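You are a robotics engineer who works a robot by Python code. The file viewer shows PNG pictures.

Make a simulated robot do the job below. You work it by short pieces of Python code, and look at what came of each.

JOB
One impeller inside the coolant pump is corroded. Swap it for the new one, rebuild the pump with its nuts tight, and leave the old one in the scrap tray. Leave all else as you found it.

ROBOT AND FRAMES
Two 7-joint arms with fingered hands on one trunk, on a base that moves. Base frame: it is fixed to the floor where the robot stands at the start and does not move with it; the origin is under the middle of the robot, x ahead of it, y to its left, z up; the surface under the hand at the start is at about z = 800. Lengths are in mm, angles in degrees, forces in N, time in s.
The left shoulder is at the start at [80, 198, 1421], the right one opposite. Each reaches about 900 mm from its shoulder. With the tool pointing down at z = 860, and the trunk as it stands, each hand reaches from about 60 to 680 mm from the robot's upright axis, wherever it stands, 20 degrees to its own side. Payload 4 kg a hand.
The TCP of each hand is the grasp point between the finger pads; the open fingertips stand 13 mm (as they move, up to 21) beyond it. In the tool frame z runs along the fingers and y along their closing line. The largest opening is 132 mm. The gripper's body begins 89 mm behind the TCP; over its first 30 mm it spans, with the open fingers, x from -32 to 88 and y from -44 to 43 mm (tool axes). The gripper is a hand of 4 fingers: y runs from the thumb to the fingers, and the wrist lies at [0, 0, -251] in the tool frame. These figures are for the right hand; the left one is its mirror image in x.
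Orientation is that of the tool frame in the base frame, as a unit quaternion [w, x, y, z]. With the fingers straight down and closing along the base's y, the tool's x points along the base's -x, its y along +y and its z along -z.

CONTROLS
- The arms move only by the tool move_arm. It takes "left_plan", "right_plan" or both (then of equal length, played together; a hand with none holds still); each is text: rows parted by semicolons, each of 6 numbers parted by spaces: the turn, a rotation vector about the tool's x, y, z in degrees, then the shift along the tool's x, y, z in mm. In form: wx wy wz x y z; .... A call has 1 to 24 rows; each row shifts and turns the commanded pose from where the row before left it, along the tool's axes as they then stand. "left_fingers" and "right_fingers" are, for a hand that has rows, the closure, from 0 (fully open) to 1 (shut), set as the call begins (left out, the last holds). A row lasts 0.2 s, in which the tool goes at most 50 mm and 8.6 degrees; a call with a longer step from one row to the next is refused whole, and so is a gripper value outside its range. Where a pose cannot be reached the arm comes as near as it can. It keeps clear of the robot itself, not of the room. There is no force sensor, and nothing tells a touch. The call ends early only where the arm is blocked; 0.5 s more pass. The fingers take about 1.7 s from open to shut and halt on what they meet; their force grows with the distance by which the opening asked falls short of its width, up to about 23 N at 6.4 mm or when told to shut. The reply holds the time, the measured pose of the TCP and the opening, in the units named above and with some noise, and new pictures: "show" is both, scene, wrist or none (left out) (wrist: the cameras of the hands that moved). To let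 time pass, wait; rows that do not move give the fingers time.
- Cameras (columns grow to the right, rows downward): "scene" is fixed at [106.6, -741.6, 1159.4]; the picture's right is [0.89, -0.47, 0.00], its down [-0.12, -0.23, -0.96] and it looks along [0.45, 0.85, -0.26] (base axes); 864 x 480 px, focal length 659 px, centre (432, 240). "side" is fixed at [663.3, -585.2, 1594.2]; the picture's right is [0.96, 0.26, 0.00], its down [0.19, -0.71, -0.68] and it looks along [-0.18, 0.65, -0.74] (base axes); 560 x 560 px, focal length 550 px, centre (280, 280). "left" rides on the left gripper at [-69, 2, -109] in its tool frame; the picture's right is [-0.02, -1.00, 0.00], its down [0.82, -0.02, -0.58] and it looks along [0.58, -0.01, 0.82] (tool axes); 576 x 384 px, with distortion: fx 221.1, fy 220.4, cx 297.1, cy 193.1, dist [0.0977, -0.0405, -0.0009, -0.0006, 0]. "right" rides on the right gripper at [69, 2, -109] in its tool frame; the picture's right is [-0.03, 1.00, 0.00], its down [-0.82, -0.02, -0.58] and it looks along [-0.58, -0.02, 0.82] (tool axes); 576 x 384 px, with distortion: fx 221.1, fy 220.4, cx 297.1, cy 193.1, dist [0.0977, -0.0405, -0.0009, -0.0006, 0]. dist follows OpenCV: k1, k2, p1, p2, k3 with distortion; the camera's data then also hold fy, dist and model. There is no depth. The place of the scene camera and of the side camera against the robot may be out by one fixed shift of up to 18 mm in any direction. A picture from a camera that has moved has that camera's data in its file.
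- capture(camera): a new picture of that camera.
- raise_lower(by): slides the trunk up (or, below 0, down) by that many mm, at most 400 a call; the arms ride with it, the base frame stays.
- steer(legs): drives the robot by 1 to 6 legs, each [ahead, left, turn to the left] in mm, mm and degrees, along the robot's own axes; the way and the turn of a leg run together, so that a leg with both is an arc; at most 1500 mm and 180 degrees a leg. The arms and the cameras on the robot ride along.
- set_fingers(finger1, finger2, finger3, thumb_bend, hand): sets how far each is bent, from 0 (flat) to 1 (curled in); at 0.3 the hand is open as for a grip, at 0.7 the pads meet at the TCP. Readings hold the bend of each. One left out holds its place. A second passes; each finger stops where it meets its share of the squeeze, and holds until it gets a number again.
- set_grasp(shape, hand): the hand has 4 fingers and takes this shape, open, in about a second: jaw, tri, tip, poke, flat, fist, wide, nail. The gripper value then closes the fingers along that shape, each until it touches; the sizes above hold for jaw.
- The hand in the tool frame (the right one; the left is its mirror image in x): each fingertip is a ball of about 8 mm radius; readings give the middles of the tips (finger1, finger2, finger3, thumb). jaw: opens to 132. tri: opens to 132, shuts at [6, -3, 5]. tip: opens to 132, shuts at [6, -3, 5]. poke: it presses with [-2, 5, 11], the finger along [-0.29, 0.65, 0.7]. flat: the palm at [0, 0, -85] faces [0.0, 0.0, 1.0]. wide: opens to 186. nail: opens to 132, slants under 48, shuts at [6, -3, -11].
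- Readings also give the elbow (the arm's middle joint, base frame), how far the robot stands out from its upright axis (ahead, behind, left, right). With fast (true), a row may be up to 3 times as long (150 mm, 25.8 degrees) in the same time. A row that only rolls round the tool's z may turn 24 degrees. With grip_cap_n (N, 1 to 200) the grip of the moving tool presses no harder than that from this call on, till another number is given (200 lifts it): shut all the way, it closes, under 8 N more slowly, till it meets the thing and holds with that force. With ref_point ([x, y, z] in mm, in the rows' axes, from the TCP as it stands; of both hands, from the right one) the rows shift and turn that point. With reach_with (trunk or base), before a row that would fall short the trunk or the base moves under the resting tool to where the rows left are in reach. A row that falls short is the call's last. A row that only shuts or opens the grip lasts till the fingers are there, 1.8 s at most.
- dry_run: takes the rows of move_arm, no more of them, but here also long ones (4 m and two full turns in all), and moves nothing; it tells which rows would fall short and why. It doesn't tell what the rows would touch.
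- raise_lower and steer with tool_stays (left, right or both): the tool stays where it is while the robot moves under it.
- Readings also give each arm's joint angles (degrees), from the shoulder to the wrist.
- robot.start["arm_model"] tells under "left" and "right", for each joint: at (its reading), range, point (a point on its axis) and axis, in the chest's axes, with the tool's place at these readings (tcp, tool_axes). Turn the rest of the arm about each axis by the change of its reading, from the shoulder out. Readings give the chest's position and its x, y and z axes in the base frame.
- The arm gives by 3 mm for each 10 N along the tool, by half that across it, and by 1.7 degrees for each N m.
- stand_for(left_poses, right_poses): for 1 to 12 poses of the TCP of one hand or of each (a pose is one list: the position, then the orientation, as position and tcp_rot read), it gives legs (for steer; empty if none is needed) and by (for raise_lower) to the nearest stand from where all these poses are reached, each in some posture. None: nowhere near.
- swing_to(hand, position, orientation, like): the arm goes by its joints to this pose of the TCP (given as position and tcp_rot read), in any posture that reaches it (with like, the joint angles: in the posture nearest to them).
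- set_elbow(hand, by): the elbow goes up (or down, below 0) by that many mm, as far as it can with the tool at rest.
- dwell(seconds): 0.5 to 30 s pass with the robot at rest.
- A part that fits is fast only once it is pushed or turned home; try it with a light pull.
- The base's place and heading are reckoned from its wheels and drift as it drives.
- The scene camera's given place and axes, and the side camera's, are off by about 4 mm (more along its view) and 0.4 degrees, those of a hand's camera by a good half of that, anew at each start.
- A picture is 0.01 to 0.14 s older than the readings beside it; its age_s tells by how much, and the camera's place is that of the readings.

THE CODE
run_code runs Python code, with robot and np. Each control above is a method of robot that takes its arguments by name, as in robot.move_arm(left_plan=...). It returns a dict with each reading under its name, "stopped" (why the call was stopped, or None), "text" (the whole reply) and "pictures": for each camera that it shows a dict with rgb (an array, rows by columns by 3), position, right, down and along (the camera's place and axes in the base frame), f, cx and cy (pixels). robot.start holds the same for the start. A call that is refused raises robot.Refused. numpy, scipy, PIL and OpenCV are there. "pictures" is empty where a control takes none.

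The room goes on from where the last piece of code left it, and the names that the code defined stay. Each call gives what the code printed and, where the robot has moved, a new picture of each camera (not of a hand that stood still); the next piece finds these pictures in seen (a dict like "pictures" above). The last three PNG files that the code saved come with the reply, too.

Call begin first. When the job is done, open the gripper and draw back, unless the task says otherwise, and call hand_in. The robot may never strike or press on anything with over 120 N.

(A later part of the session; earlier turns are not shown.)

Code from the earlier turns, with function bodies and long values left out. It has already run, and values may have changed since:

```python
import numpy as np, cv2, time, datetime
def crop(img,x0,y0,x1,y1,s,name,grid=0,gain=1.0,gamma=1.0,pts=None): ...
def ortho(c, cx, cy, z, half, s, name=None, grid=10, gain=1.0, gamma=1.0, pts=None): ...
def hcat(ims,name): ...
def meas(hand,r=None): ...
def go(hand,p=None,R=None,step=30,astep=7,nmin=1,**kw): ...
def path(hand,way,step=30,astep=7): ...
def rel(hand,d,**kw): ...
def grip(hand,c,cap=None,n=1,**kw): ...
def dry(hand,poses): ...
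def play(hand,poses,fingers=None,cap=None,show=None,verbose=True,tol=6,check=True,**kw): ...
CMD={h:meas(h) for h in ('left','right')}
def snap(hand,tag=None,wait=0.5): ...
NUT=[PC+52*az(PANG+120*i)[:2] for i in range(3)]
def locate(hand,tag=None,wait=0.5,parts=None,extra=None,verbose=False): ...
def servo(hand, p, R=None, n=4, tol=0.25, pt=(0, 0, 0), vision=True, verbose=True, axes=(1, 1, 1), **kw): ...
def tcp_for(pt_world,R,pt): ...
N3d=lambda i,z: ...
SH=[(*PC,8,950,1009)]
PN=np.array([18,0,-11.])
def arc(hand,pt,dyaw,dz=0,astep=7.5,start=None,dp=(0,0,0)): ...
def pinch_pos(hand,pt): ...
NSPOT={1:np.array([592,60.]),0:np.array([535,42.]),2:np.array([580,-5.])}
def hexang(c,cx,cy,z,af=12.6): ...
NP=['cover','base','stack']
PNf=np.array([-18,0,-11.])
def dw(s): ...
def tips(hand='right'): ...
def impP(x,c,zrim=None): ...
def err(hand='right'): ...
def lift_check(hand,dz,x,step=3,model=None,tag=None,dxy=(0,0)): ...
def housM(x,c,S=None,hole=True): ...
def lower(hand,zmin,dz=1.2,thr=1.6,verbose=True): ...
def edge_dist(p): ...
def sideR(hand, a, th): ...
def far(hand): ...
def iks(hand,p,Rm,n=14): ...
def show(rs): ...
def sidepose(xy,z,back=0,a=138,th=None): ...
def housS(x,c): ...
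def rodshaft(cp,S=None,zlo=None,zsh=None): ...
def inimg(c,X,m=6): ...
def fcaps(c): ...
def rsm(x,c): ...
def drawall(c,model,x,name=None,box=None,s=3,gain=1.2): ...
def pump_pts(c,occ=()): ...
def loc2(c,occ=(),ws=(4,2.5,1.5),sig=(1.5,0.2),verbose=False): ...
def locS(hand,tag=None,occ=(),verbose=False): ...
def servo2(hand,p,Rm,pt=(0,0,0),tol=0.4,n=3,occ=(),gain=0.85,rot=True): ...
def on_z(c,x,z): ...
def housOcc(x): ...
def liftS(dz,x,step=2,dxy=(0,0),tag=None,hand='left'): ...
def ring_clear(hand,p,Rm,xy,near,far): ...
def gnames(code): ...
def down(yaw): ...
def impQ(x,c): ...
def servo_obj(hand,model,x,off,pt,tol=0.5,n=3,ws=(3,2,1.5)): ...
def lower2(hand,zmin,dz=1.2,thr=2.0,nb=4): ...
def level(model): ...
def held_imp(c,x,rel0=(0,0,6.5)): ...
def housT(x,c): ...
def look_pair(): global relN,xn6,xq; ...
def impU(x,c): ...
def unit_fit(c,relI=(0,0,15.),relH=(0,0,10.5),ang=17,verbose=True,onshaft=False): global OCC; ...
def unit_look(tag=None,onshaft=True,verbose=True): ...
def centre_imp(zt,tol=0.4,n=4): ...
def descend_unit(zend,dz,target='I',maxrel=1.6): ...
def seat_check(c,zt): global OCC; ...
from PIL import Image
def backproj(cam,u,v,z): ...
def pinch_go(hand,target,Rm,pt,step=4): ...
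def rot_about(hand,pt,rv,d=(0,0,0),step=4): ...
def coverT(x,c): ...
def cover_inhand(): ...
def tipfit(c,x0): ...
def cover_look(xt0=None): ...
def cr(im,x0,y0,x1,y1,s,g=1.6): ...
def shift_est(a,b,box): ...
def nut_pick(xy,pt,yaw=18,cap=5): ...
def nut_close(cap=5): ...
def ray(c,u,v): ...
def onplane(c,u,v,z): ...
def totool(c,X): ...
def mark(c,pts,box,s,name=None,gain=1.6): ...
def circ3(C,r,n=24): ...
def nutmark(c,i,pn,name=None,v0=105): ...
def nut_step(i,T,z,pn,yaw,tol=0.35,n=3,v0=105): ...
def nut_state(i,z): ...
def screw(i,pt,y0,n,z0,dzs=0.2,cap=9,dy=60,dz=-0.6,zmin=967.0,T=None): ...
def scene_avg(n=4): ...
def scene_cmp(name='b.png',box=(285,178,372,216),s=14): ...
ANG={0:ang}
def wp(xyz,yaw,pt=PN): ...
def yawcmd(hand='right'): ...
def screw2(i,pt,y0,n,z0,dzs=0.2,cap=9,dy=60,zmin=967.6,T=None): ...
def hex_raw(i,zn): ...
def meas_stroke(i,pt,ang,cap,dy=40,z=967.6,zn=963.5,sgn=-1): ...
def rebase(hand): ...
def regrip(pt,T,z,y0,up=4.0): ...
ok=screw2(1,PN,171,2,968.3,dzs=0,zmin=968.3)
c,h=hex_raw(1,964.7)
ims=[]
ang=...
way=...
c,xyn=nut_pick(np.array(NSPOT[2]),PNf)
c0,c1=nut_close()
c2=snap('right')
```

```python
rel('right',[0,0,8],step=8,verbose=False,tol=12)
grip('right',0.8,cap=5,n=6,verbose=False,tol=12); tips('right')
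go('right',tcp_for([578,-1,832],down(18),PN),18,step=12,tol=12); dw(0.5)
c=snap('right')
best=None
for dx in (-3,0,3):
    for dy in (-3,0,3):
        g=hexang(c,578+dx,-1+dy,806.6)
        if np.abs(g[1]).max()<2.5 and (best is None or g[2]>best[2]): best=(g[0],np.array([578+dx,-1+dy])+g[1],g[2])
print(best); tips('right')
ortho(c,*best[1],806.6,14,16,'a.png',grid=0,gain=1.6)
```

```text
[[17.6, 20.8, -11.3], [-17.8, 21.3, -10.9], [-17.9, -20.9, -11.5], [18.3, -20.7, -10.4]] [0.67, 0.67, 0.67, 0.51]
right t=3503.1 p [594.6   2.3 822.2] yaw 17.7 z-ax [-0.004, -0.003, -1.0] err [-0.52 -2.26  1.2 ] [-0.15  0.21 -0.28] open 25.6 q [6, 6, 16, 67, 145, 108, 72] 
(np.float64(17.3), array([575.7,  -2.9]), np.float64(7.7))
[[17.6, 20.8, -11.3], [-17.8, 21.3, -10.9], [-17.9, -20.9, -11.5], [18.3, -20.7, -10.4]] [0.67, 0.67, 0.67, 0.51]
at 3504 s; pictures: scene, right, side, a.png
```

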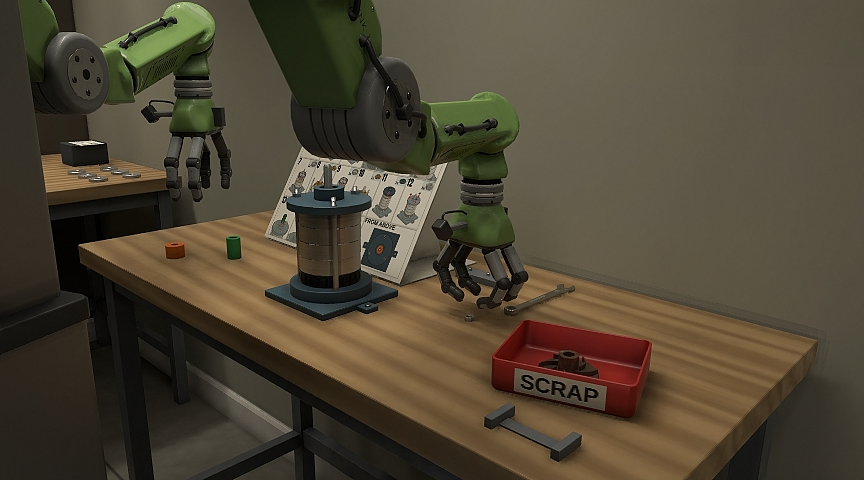

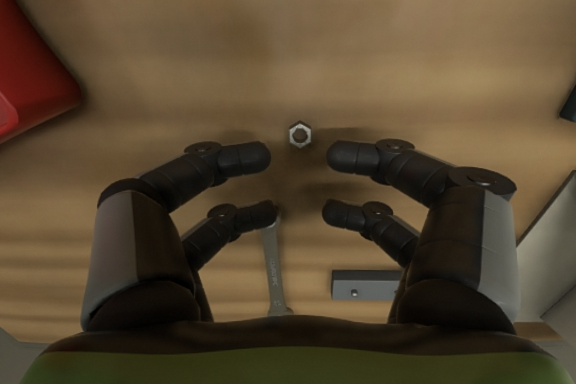

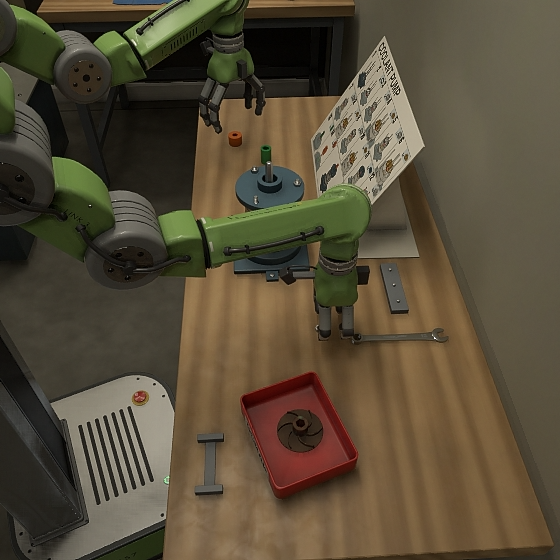

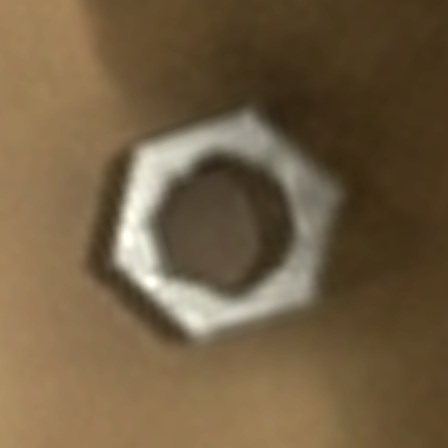

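```python
rebase('right')
c,xyn=nut_pick(best[1],PN)
c0,c1=nut_close()
dw(1.5); c2=snap('right')
hcat([crop(cc['rgb'],270,125,320,180,8,None,gain=1.8) for cc in (c,c0,c1,c2)],'a.png')
```

```text
nut [576.7  -2.6] 17.9 6.7 e [-0.38 -0.63] z 815.3
nut [576.7  -2.6] 21.4 0.2 e [ 3.02 -0.03] z 812.5
nut [575.7  -2.6] 17.5 7.2 e [-2.58  0.17] z 813.7
nut [576.2  -1.5] 16.8 6.7 e [-0.88  0.47] z 813.2
touch [(802.2, 800.9), (801.2, 799.7), (800.2, 799.6), (799.2, 797.9), (798.2, 797.0), (797.2, 797.5), (796.2, 797.3), (795.2, 797.1)]
(True, np.float64(2.8999999999999773))
pinch [577.4  -0.8 808.3] nut [576.9  -1.9] 16.8 lag 2.1102079189006417
[[18.1, 10.8, -11.3], [-17.8, 6.1, -11.7], [-18.1, -6.7, -12.1], [17.5, -12.9, -11.6]] [0.73, 0.76, 0.76, 0.57]
796.1 796.0999999999999
[[18.5, 9.7, -11.1], [-17.8, 6.1, -11.7], [-18.1, -6.7, -12.1], [17.5, -12.9, -11.6]] [0.73, 0.76, 0.76, 0.57]
at 3522 s; pictures: scene, right, side, a.png
```

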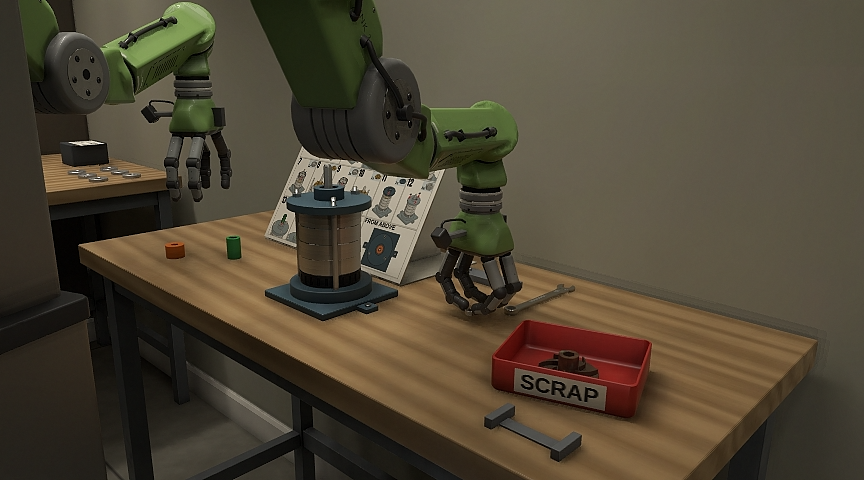

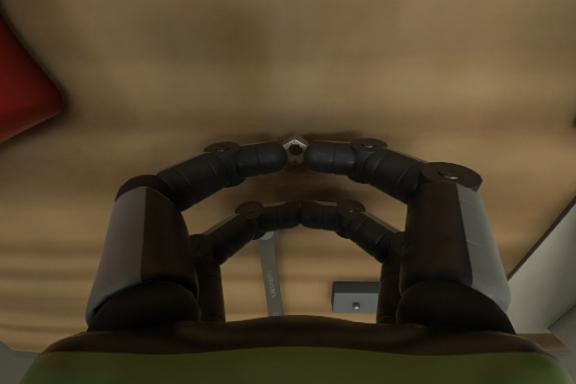

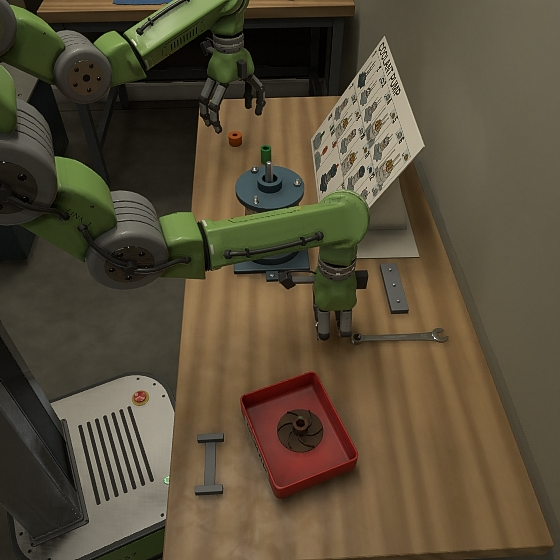

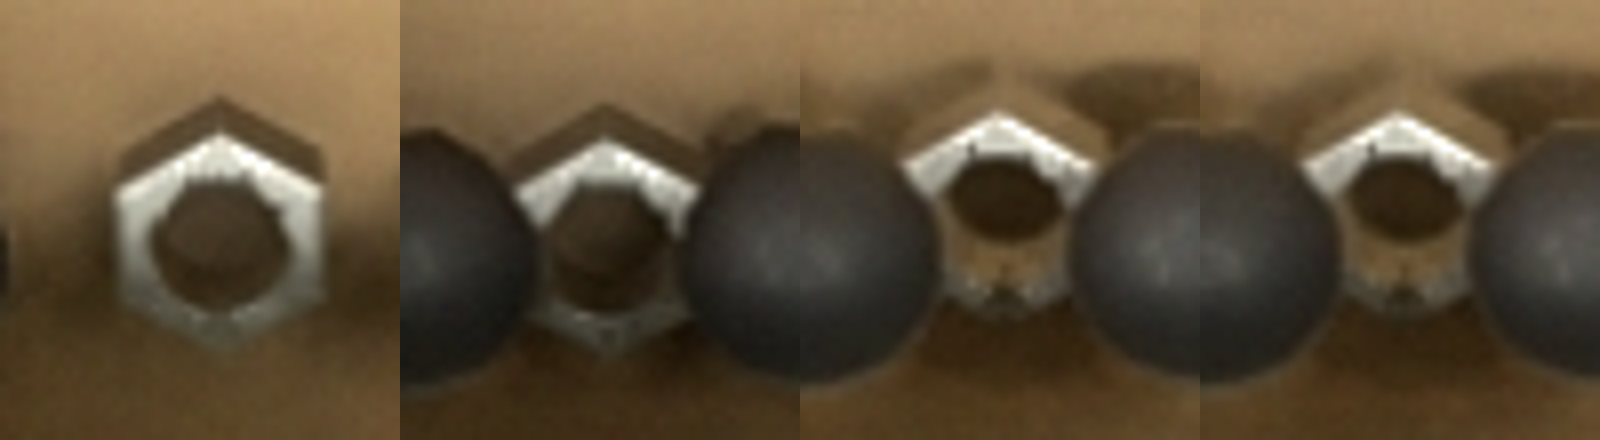

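```python
rel('right',[0,0,8],step=8,verbose=False,tol=12)
poses=arc('right',PN,210,0,astep=7)
print(len(poses))
play('right',poses,tol=12); c3=snap('right'); tips('right')
hcat([crop(cc['rgb'],270,125,320,180,8,None,gain=1.8) for cc in (c2,c3)],'a.png')
way=[wp((560,0,900),228),wp((520,60,1000),228),wp((440,105,1005),228),wp(N3d(2,1005),228)]
poses=path('right',way,step=12); print(len(poses))
print(dry('right',path('right',way,step=30))['text'][:200])
```

```text
30
right t=3529.3 p [564.1 -15.4 818.3] yaw -132.1 z-ax [0.001, -0.002, -1.0] err [ 0.38  1.32 -1.8 ] [-0.1  -0.05 -0.1 ] open 4.2 q [5, -9, 33, 63, 147, 106, -137] 
[[17.7, 10.7, -11.2], [-17.8, 6.1, -11.7], [-18.1, -6.7, -12.1], [17.5, -12.9, -11.6]] [0.73, 0.76, 0.76, 0.57]
28
every row is in reach
right fingertips at the last pose, as now bent (base frame): [[433.0, 125.0, 1003.0], [405.0, 102.0, 1004.0], [396.0, 110.0, 1004.0], [415.0, 141.0, 1003.0]]
every row is in reach
right fingertips at the last pose, as now bent (base frame): [[433.0, 125.0, 1003.0], [405.0, 102.0, 1004.0], [396.0, 110.0, 1004.0], [415.0, 141.0, 1003.0]]
at 3530 s; pictures: scene, right, side, a.png
```

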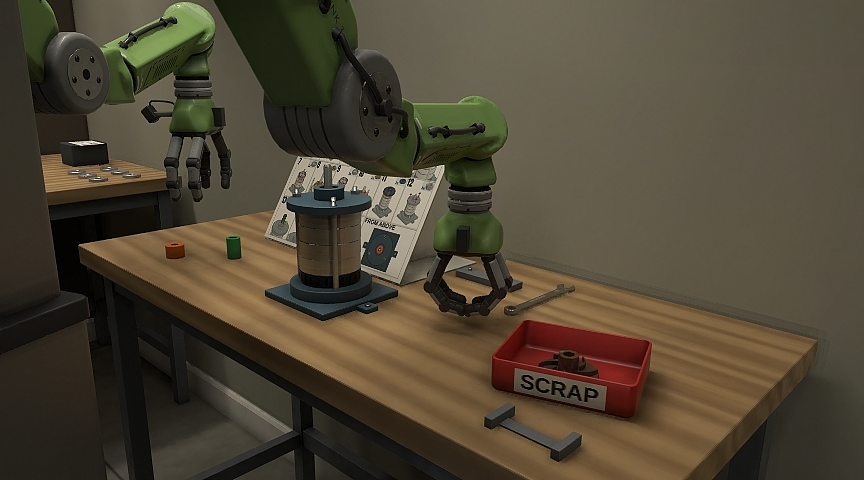

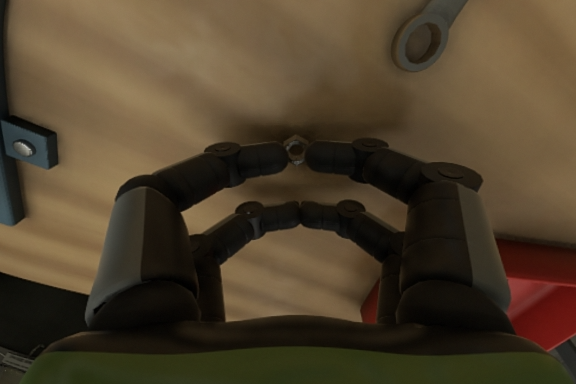

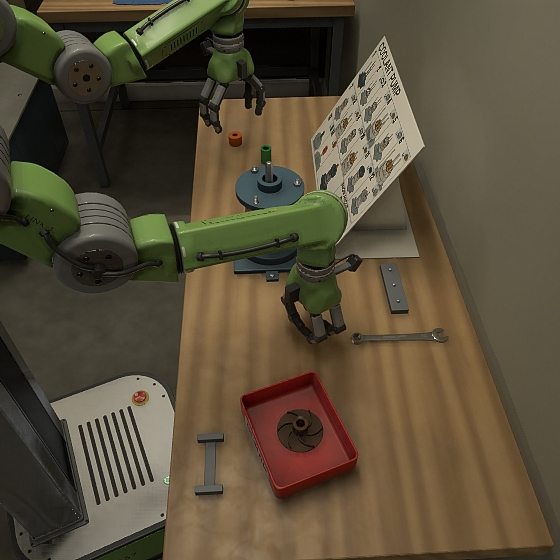

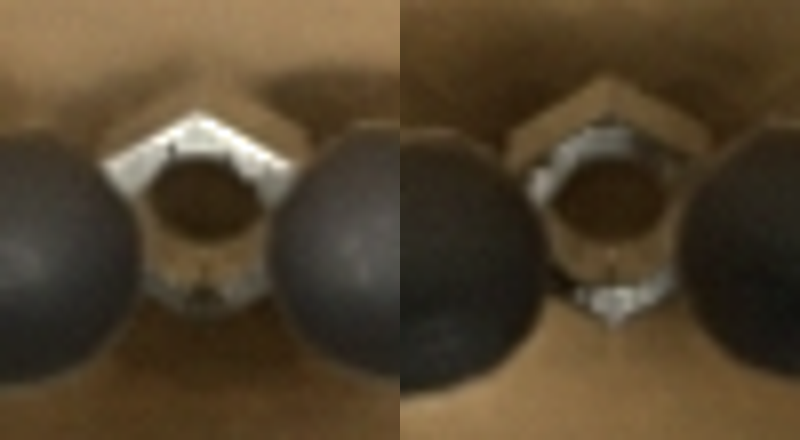

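```python
play('right',poses,tol=12); rebase('right')
PNUT=np.array([18.0,-1.9,-4.4])
c=servo('right',N3d(2,1000),228,pt=PNUT,tol=0.8,extra=SH,parts=NP,n=2)
c=locate('right',parts=NP,extra=SH); A=nutmark(c,2,PNUT); cA=c
c=servo('right',N3d(2,980.5),228,pt=PNUT,tol=0.35,extra=SH,parts=NP)
c=locate('right',parts=NP,extra=SH); B=nutmark(c,2,PNUT)
Image.fromarray(np.hstack([A,B])).save('a.png')
```

```text
right t=3536.5 p [410.9 119.1 992.4] yaw -132.2 z-ax [-0.0, -0.004, -1.0] err [-1.44  2.22 -1.6 ] [-0.26  0.01 -0.2 ] open 4.0 q [-26, -17, 59, 70, 121, 147, -132] 
  servo 0 [ 3.09 -3.94  2.89] [0.05 0.14 0.2 ]
  servo 1 [-0.43 -0.21  0.3 ] [0.13 0.11 0.19]
nut top at [424.75 130.39 999.75] off [0.37 0.14]
  servo 0 [ -0.38  -0.14 -19.26] [0.15 0.12 0.18]
  servo 1 [-0.33  0.69 -0.19] [0.14 0.18 0.19]
  servo 2 [-0.35  0.53 -0.42] [0.12 0.13 0.19]
  servo 3 [ 0.55 -0.2   0.11] [0.15 0.11 0.18]
  servo 4 [ 0.54 -0.19  0.14] [0.14 0.09 0.18]
nut top at [423.82 130.46 980.37] off [-0.56  0.2 ]
at 3543 s; pictures: scene, right, side, a.png
```

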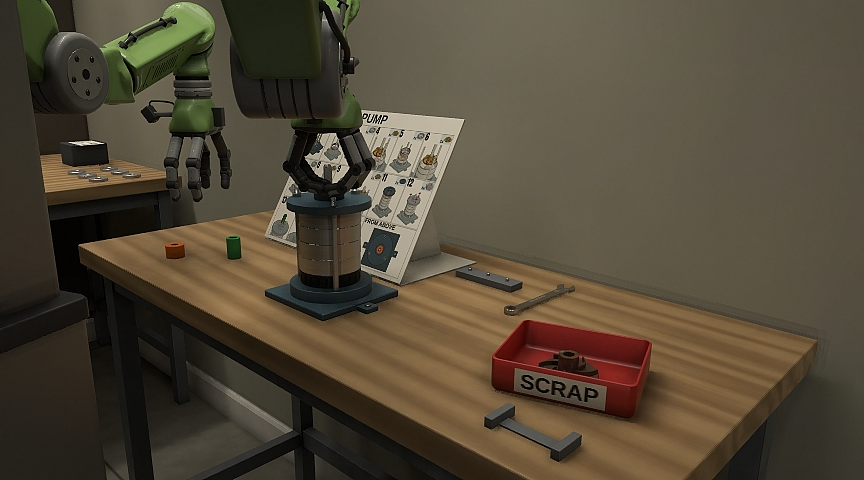

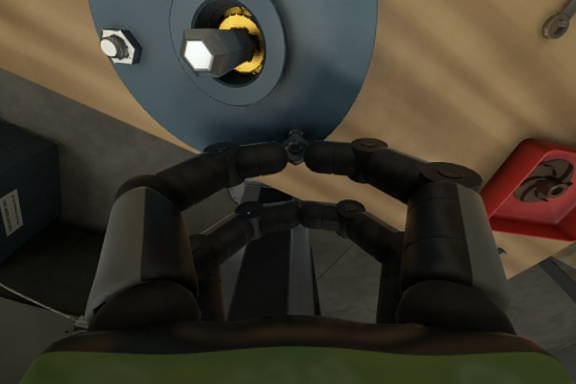

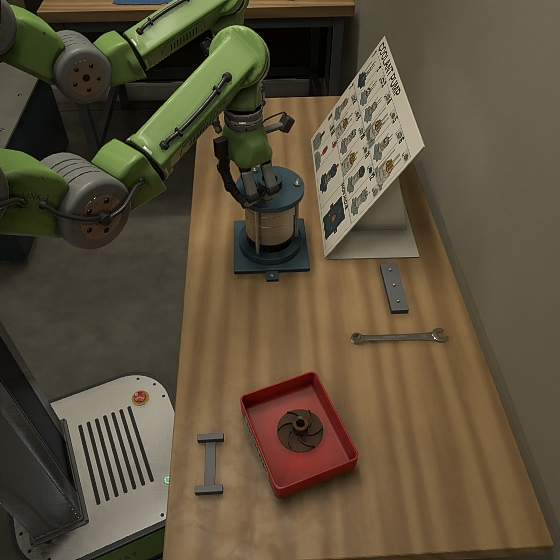

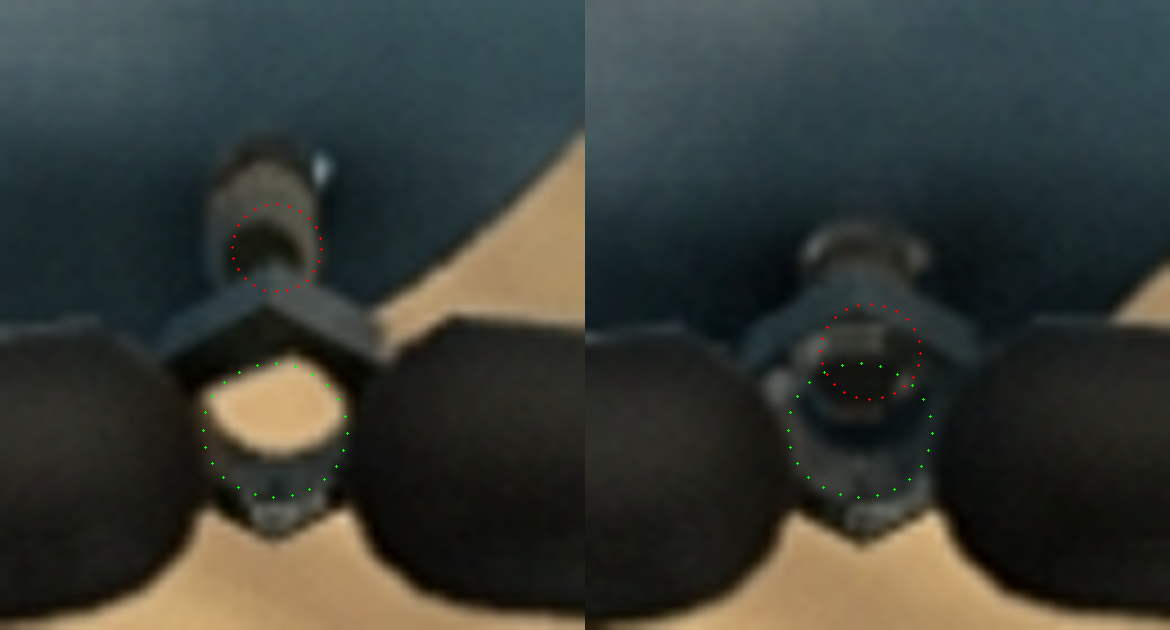

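```python
T2=NUT[2]+[-1.15,-0.05]
A=nut_step(2,T2,977.6,PNUT,228,n=4)
B=nut_step(2,T2,974.6,PNUT,228,n=1)
Image.fromarray(np.hstack([A,B])).save('a.png')
```

```text
lag [-0.5 -0.8 -0.9] nut top at [422.84 129.67 977.27] off [-1.54 -0.59]
lag [-0.1 -0.   0.7] nut top at [422.86 129.97 974.95] off [-1.52 -0.29]
at 3550 s; pictures: scene, right, side, a.png
```

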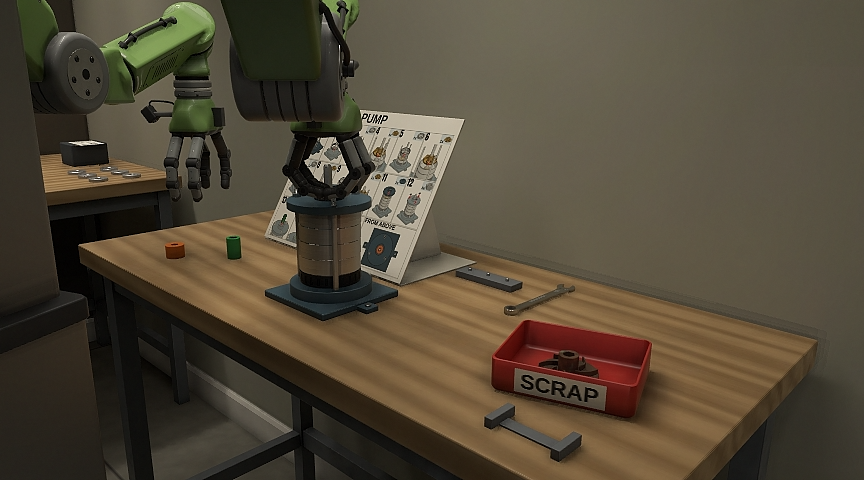

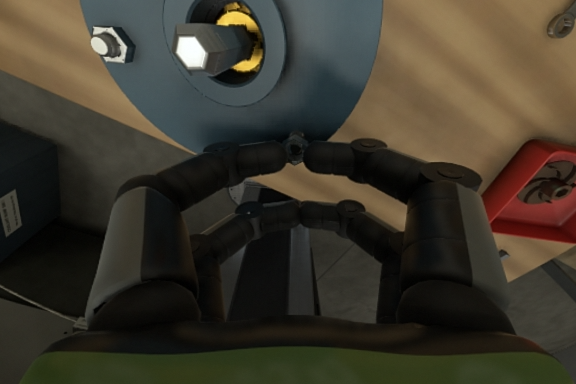

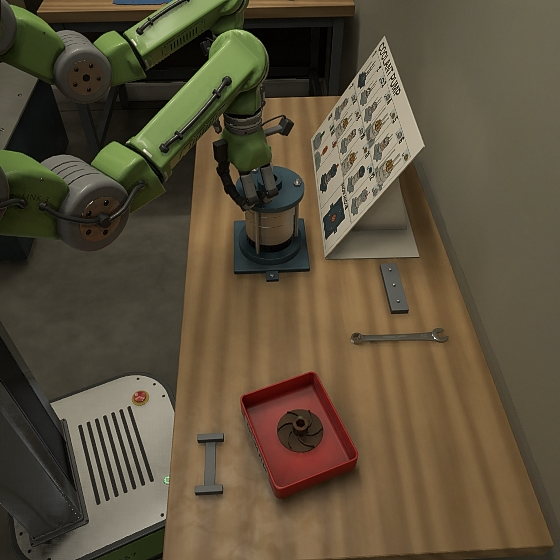

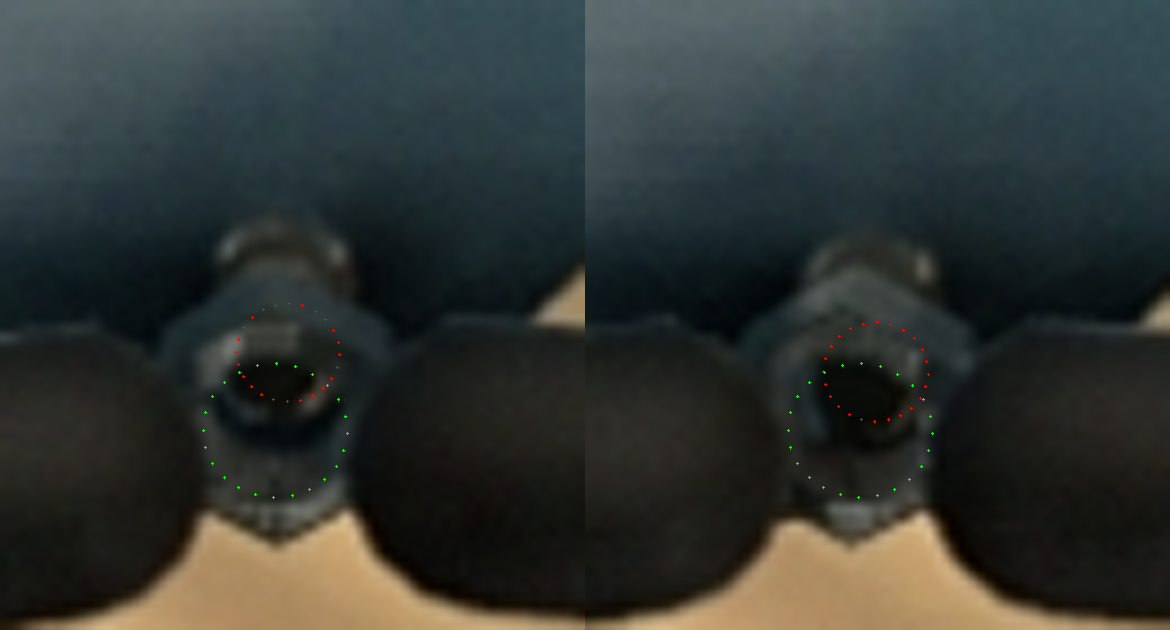

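```python
T2=NUT[2]+[-1.0,-0.2]
A=nut_step(2,T2,972.3,PNUT,228,n=1)
B=nut_step(2,T2,970.0,PNUT,228,n=1)
C=nut_step(2,T2,967.8,PNUT,228,n=1)
Image.fromarray(np.hstack([A,B,C])).save('a.png'); tips('right')
```

```text
lag [1.6 0.3 0.3] nut top at [423.43 129.76 972.62] off [-0.95 -0.5 ]
lag [ 0.5  0.9 -0.5] nut top at [423.48 129.91 969.99] off [-0.9  -0.34]
lag [0.9 0.9 0.2] nut top at [423.3  130.45 967.91] off [-1.08  0.19]
[[18.2, 10.3, -10.8], [-17.8, 6.1, -11.7], [-18.1, -6.7, -12.1], [17.5, -13.8, -11.0]] [0.73, 0.76, 0.76, 0.57]
at 3554 s; pictures: scene, right, side, a.png
```

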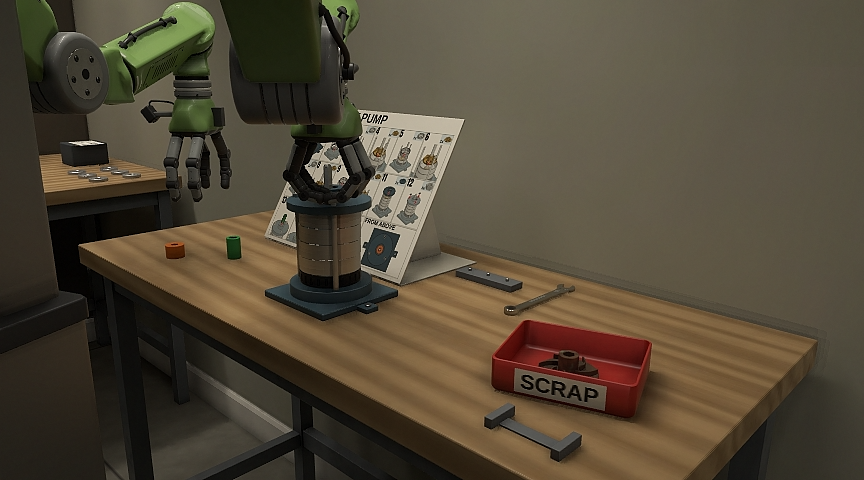

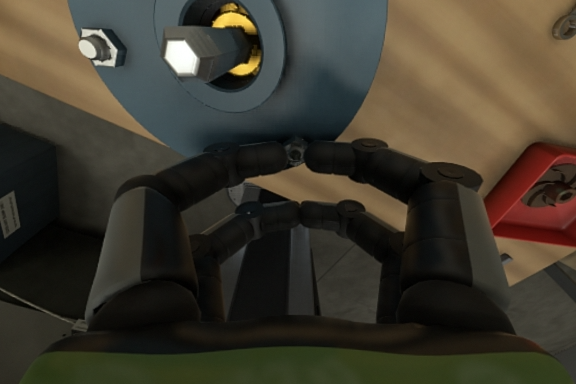

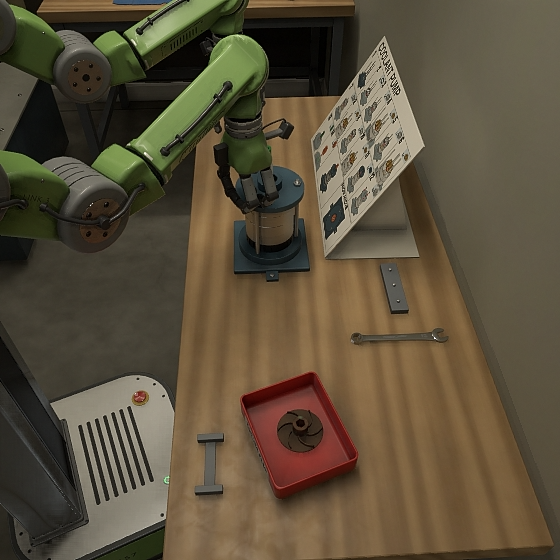

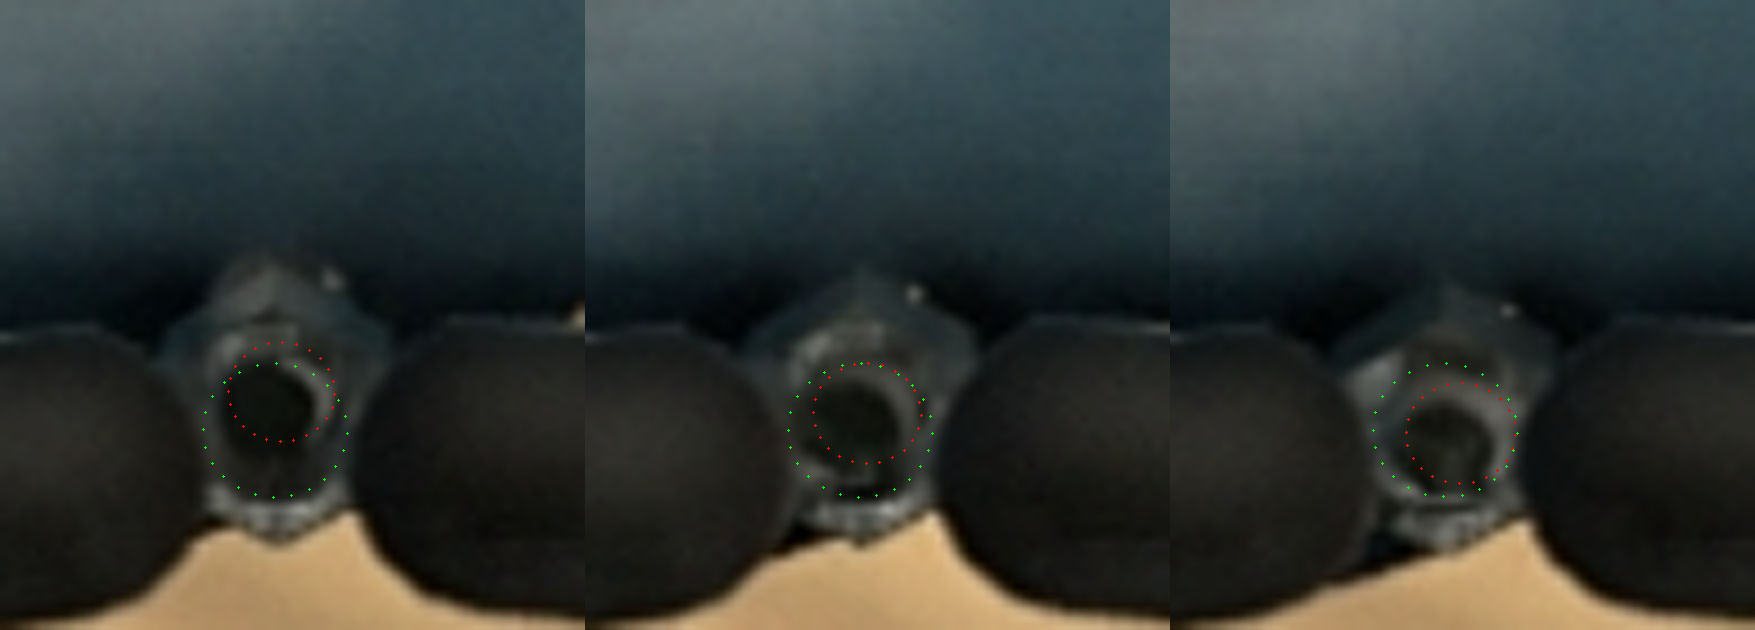

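```python
play('right',arc('right',PNUT,-12,-0.6,astep=6),verbose=False,check=False,tol=12)
grip('right',0.8,n=4,verbose=False,tol=12)
rel('right',[0,0,25],step=7,tol=12,verbose=False); rebase('right')
way=[wp((420,112,1030),216)]
play('right',path('right',way,step=14),tol=12,verbose=False)
p=CMD['right'][0].copy()
play('right',path('right',[(p,170),(p,130),wp(N3d(2,1020),96,PNf),wp(N3d(2,985),96,PNf)],step=14),tol=12); dw(0.5); rebase('right')
c,h=hex_raw(2,968.4); print(h)
y0=123-((123-h[0])%60); print(y0)
if y0<93: y0=96
ok=screw2(2,PNf,y0,6,969.2,zmin=967.8)
grip('right',0.8,n=4,verbose=False,tol=12)
c,h=hex_raw(2,967.2); print(h)
ortho(c,*NUT[2],967.2,14,20,'a.png',grid=0,gain=2.0)
```

```text
right t=3564.0 p [427.7 114.1 974.5] yaw 96.1 z-ax [0.003, 0.0, -1.0] err [1.44 1.74 0.5 ] [ 0.01 -0.16  0.08] open 24.8 q [-23, -12, 47, 77, 123, 144, -1] 
(np.float64(35.6), array([ 0.1, -0.5]), np.float64(7.7))
95.6
0 [ 1.2 -1.1  1.5] w 23.3 tipz [-12.5 -12.5] [-0.5 -0.2  2.9]
1 [ 0.5  0.3 -0.7] w 24.0 tipz [-12.1 -10.6] [ 0.6 -0.2  1.7]
2 [ 0.4  0.5 -0.2] w 24.6 tipz [-11.2 -11.2] [-0.1  0.7 -0.6]
3 [ 0.9 -0.7 -0.6] w 24.1 tipz [-11.4 -12.2] [-0.6 -0.4 -0.6]
4 [-0.2  0.4  0.7] w 24.3 tipz [-10.3 -12.8] [-0.4  1.1 -0.6]
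5 [1.  0.1 0.5] w 24.7 tipz [-12.4 -11.4] [ 1.4 -2.  -0.1]
(np.float64(38.1), array([1. , 0.2]), np.float64(4.1))
at 3623 s; pictures: scene, right, side, a.png
```

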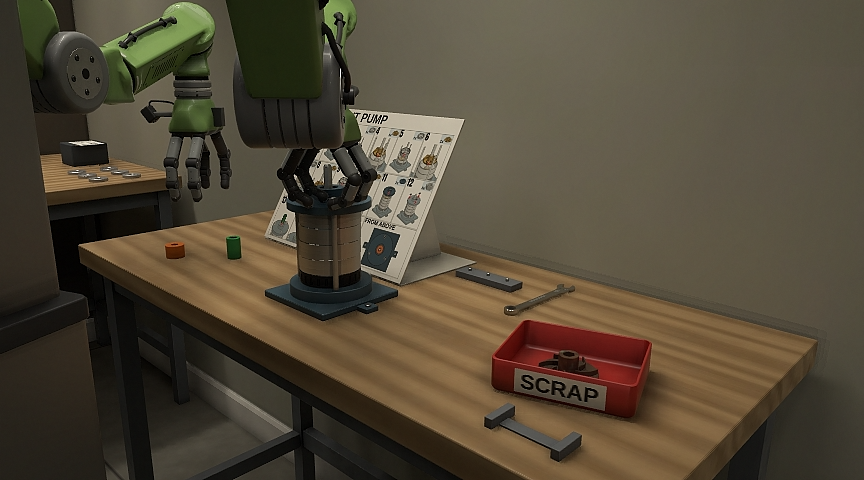

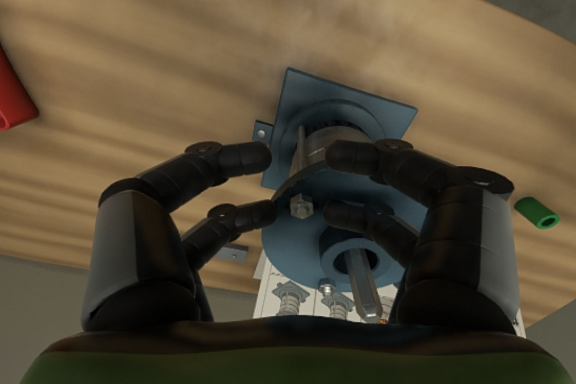

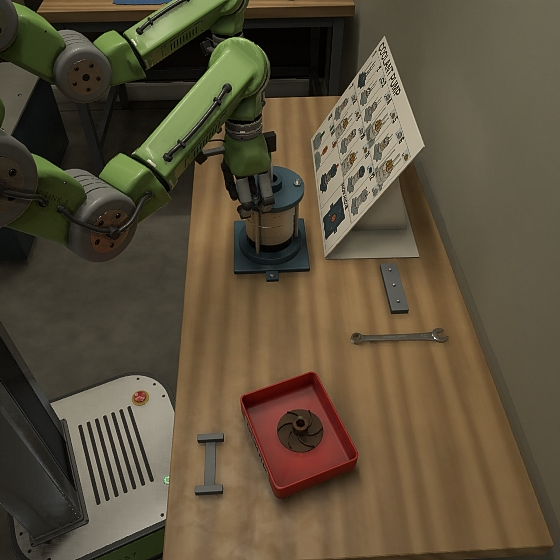

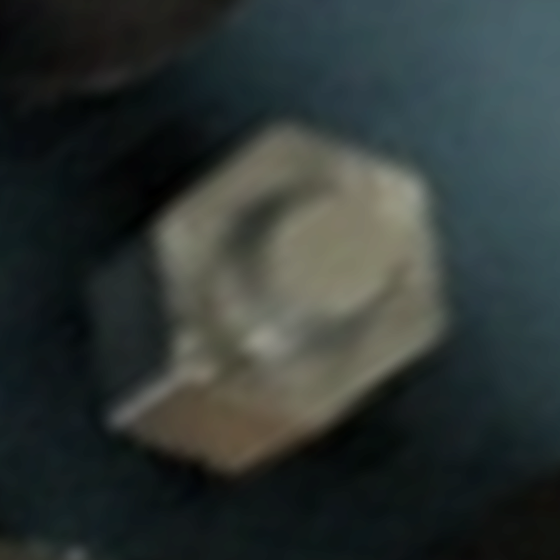

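```python
ok=screw2(2,PNf,97,12,968.2,dzs=0,zmin=968.2)
grip('right',0.8,n=4,verbose=False,tol=12)
c,h=hex_raw(2,964.6); print(h); ang=h[0]; ims=[]
if ok:
    for k in range(14):
        ang,turned,d=meas_stroke(2,PNf,ang,9,z=967.8,zn=max(963.5,964.5-0.14*k))
        if turned<d-15: break
    Image.fromarray(np.hstack(ims[-6:])).save('a.png')
```

```text
0 [ 0.2 -0.8 -0.6] w 23.8 tipz [-11.2 -11.2] [ 1.  -0.4 -0.9]
1 [ 0.4 -0.2  0.8] w 23.9 tipz [-10.7 -13.1] [ 0.1 -0.5  1.2]
2 [ 0.2 -0.   0.7] w 24.7 tipz [-12.  -11.7] [-0.  -1.7  1.1]
3 [ 0.4  0.3 -0.1] w 24.5 tipz [-12.  -11.4] [1.4 0.4 0.9]
4 [ 1.4 -0.7  0.5] w 23.1 tipz [-10.9 -11.9] [ 0.  -0.9 -0.1]
5 [1.7 1.4 0. ] w 23.3 tipz [-12.  -11.6] [0.1 0.4 0.3]
6 [ 1.  -1.4  0.5] w 24.1 tipz [-11.6 -11.3] [ 0.6 -0.4 -0.5]
7 [-0.6 -0.3  0.4] w 23.9 tipz [-11.1 -11.9] [0.4 0.7 0.1]
8 [0.9 0.4 0.5] w 25.2 tipz [-10.4 -11.2] [ 0.5 -0.1  1.5]
9 [-0.2  0.5  1.4] w 24.9 tipz [-11.  -10.3] [-0.   0.6  1.3]
10 [-0.6  0.1  0.5] w 23.0 tipz [-10.9 -10.6] [-0.5 -0.   0.9]
11 [ 1.1  0.3 -1.3] w 24.0 tipz [-11.1 -12.2] [ 1.9 -1.4  0.5]
(np.float64(36.6), array([-0.1, -0.1]), np.float64(3.8))
nut 2 y0 96.6 stroke -40 cap 9 turned 38.8 e [-0.1 -0.6 -0.6] w 23.5 [-0.7  0.1  1.6] (np.float64(58.2), array([ 0.9, -0.2]), np.float64(2.2))
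nut 2 y0 118.2 stroke -40 cap 9 turned 39.9 e [ 0.4 -0.2  0.5] w 23.7 [-1.1 -0.2  0.6] (np.float64(17.2), array([ 0.1, -0.2]), np.float64(3.2))
nut 2 y0 77.2 stroke -40 cap 9 turned 42.4 e [-0.3 -0.2  0.6] w 24.3 [ 0.4 -1.   0.5] (np.float64(37.9), array([-0.4, -0.3]), np.float64(4.1))
nut 2 y0 97.9 stroke -40 cap 9 turned 42.3 e [-0.2 -0.5  0.1] w 24.1 [ 1.2  0.7 -0.4] (np.float64(55.8), array([ 0.8, -0.1]), np.float64(2.6))
nut 2 y0 115.8 stroke -40 cap 9 turned 42.2 e [ 0.2  0.2 -0.2] w 23.9 [-0.6 -0.7 -0.7] (np.float64(17.8), array([-0.7, -1.1]), np.float64(2.6))
nut 2 y0 77.8 stroke -40 cap 9 turned 38.9 e [ 0.7  0.9 -1.3] w 23.1 [-0.4 -0.5  2.4] (np.float64(37.3), array([-0.1,  0.8]), np.float64(3.5))
nut 2 y0 97.3 stroke -40 cap 9 turned 41.5 e [ 0.3 -0.4  0.4] w 24.4 [0.4 0.  1. ] (np.float64(56.0), array([-0.8, -1.3]), np.float64(2.5))
nut 2 y0 116.0 stroke -40 cap 9 turned 40.9 e [ 0.4  0.1 -0.2] w 23.6 [-0.2 -0.8  0.3] (np.float64(15.1), array([-0.1,  1.2]), np.float64(2.1))
nut 2 y0 75.1 stroke -40 cap 9 turned 40.7 e [-0.7  0.4 -0.8] w 23.4 [-0.2 -0.2  1.3] (np.float64(36.9), array([0.8, 0.5]), np.float64(3.7))
nut 2 y0 96.9 stroke -40 cap 9 turned 31.3 e [-0.  -0.4 -0.1] w 25.6 [-0.1  0.5  0.7] (np.float64(6.2), array([0.1, 0.5]), np.float64(2.4))
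nut 2 y0 66.2 stroke -33 cap 9 turned 0.8 e [-0.2  0.  -0.2] w 25.3 [1.7 1.  1.6] (np.float64(5.9), array([-0.6,  0.4]), np.float64(3.7))
at 3874 s; pictures: scene, side, a.png
```

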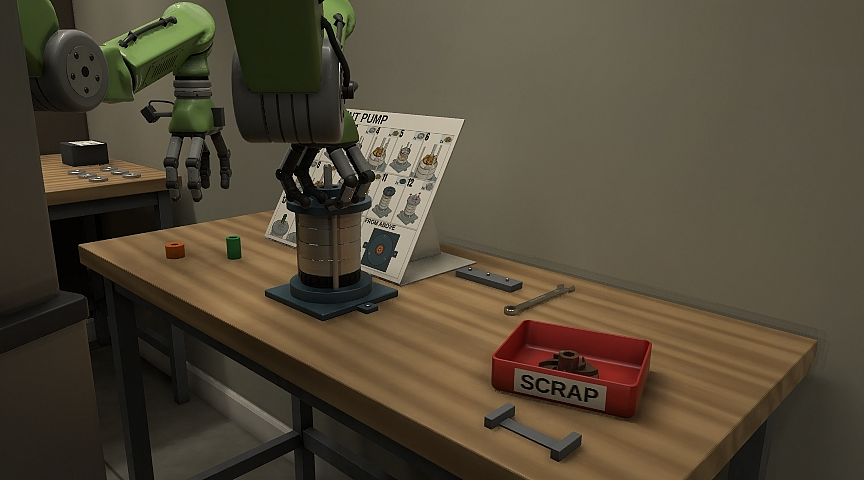

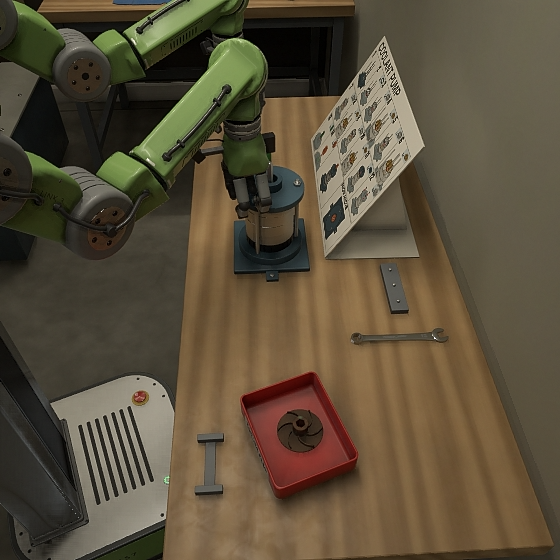

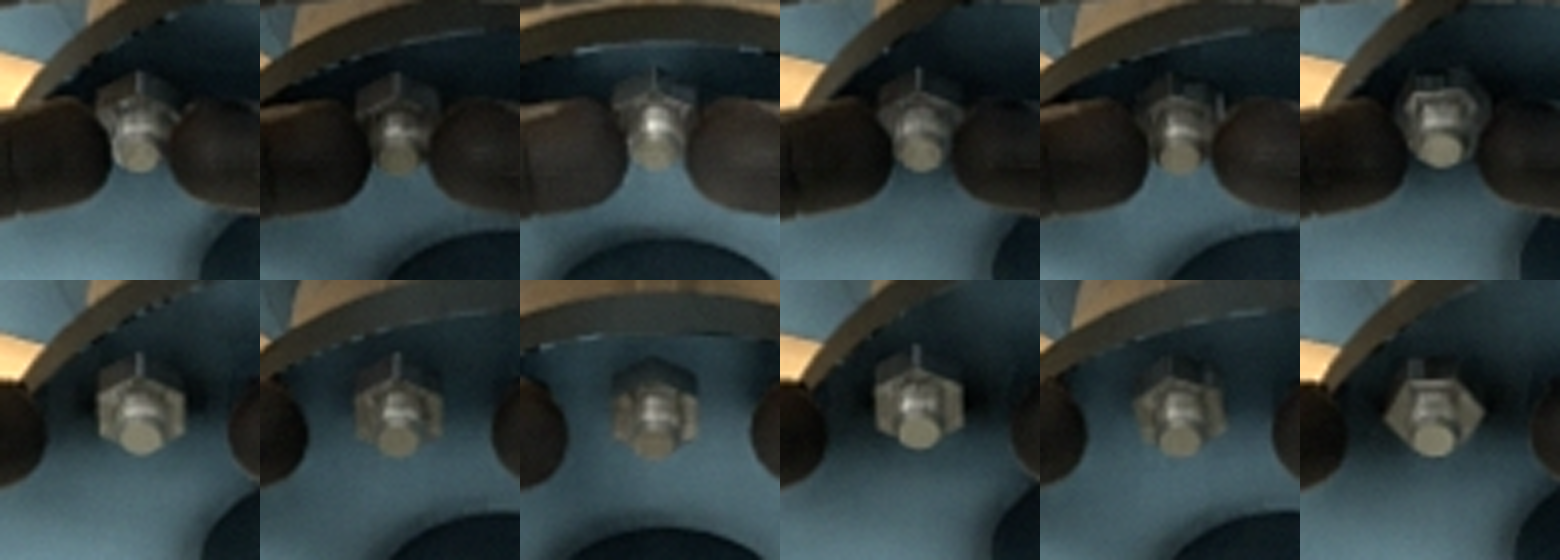

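```python
TOT={0:81,1:0,2:0}
def tighten(i,pt,cap,nmax=6,nstall=2,dy=26,z=967.3):
    stalls=0; tot=0
    for k in range(nmax):
        a,turned,d=meas_stroke(i,pt,ANG[i],cap,dy=dy,z=z); tot+=turned
        stalls=stalls+1 if turned<3 else 0
        if stalls>=nstall: break
    TOT[i]+=tot; print('nut',i,'cap',cap,'gained',round(tot,1),'total',round(TOT[i],1))
PT={0:PN,1:PN,2:PNf}; YM={0:18,1:138,2:78}
def goto_nut(i):
    grip('right',0.8,n=2,verbose=False,tol=12)
    rel('right',[0,0,12],step=6,tol=12,verbose=False); rebase('right')
    p=CMD['right'][0].copy(); y=yawcmd()
    way=[(p+[0,0,1022-p[2]],y)]
    dy=(YM[i]-y+180)%360-180
    tp=tcp_for(N3d(i,1033),down(YM[i]),PT[i])
    way+=[((way[0][0]+tp)/2,y+dy/2),(tp,YM[i]),wp(N3d(i,982),YM[i],PT[i])]
    play('right',path('right',way,step=16),tol=12,verbose=False); dw(0.5); rebase('right')
    c,h=hex_raw(i,963.5); print('at nut',i,h,'last',ANG[i]); 
    if h[2]>2: ANG[i]=h[0]
ims=[]
tighten(2,PNf,14,nmax=3,nstall=1)
goto_nut(1)
tighten(1,PN,14,nmax=5,nstall=2)
Image.fromarray(np.hstack(ims[-6:])).save('a.png')
```

```text
nut 2 y0 65.9 stroke -26 cap 14 turned 0.3 e [-0.3 -0.3  0.7] w 26.4 [-0.  -0.9  1.1] (np.float64(6.1), array([-0.9, -0.3]), np.float64(3.4))
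nut 2 cap 14 gained 0.3 total 0.3
at nut 1 (np.float64(12.1), array([0. , 0.3]), np.float64(7.2)) last 12.7
nut 1 y0 132.1 stroke -26 cap 14 turned 13.9 e [-0.5 -0.8 -0.9] w 24.0 [0.7 1.4 3.6] (np.float64(58.9), array([0.9, 0.9]), np.float64(4.8))
nut 1 y0 178.9 stroke -26 cap 14 turned 4.9 e [ 0.6 -0.6  0.2] w 25.1 [-1.3  1.2  1.4] (np.float64(54.4), array([-0. ,  0.9]), np.float64(7.4))
nut 1 y0 174.4 stroke -26 cap 14 turned -0.1 e [ 0.1  0.1 -0.7] w 26.4 [-0.3 -0.2  2. ] (np.float64(56.0), array([ 0.1, -0.8]), np.float64(7.0))
nut 1 y0 176.0 stroke -26 cap 14 turned 11.6 e [-0.4  0.1 -0.7] w 23.7 [2.  0.1 3.2] (np.float64(43.3), array([-1.7,  0.8]), np.float64(4.9))
nut 1 y0 163.3 stroke -26 cap 14 turned -0.3 e [-0.2  0.1  0.2] w 24.6 [-0.2  1.9  2. ] (np.float64(43.5), array([-0.7,  1.3]), np.float64(6.4))
nut 1 cap 14 gained 30.0 total 30.0
at 3951 s; pictures: scene, right, side, a.png
```

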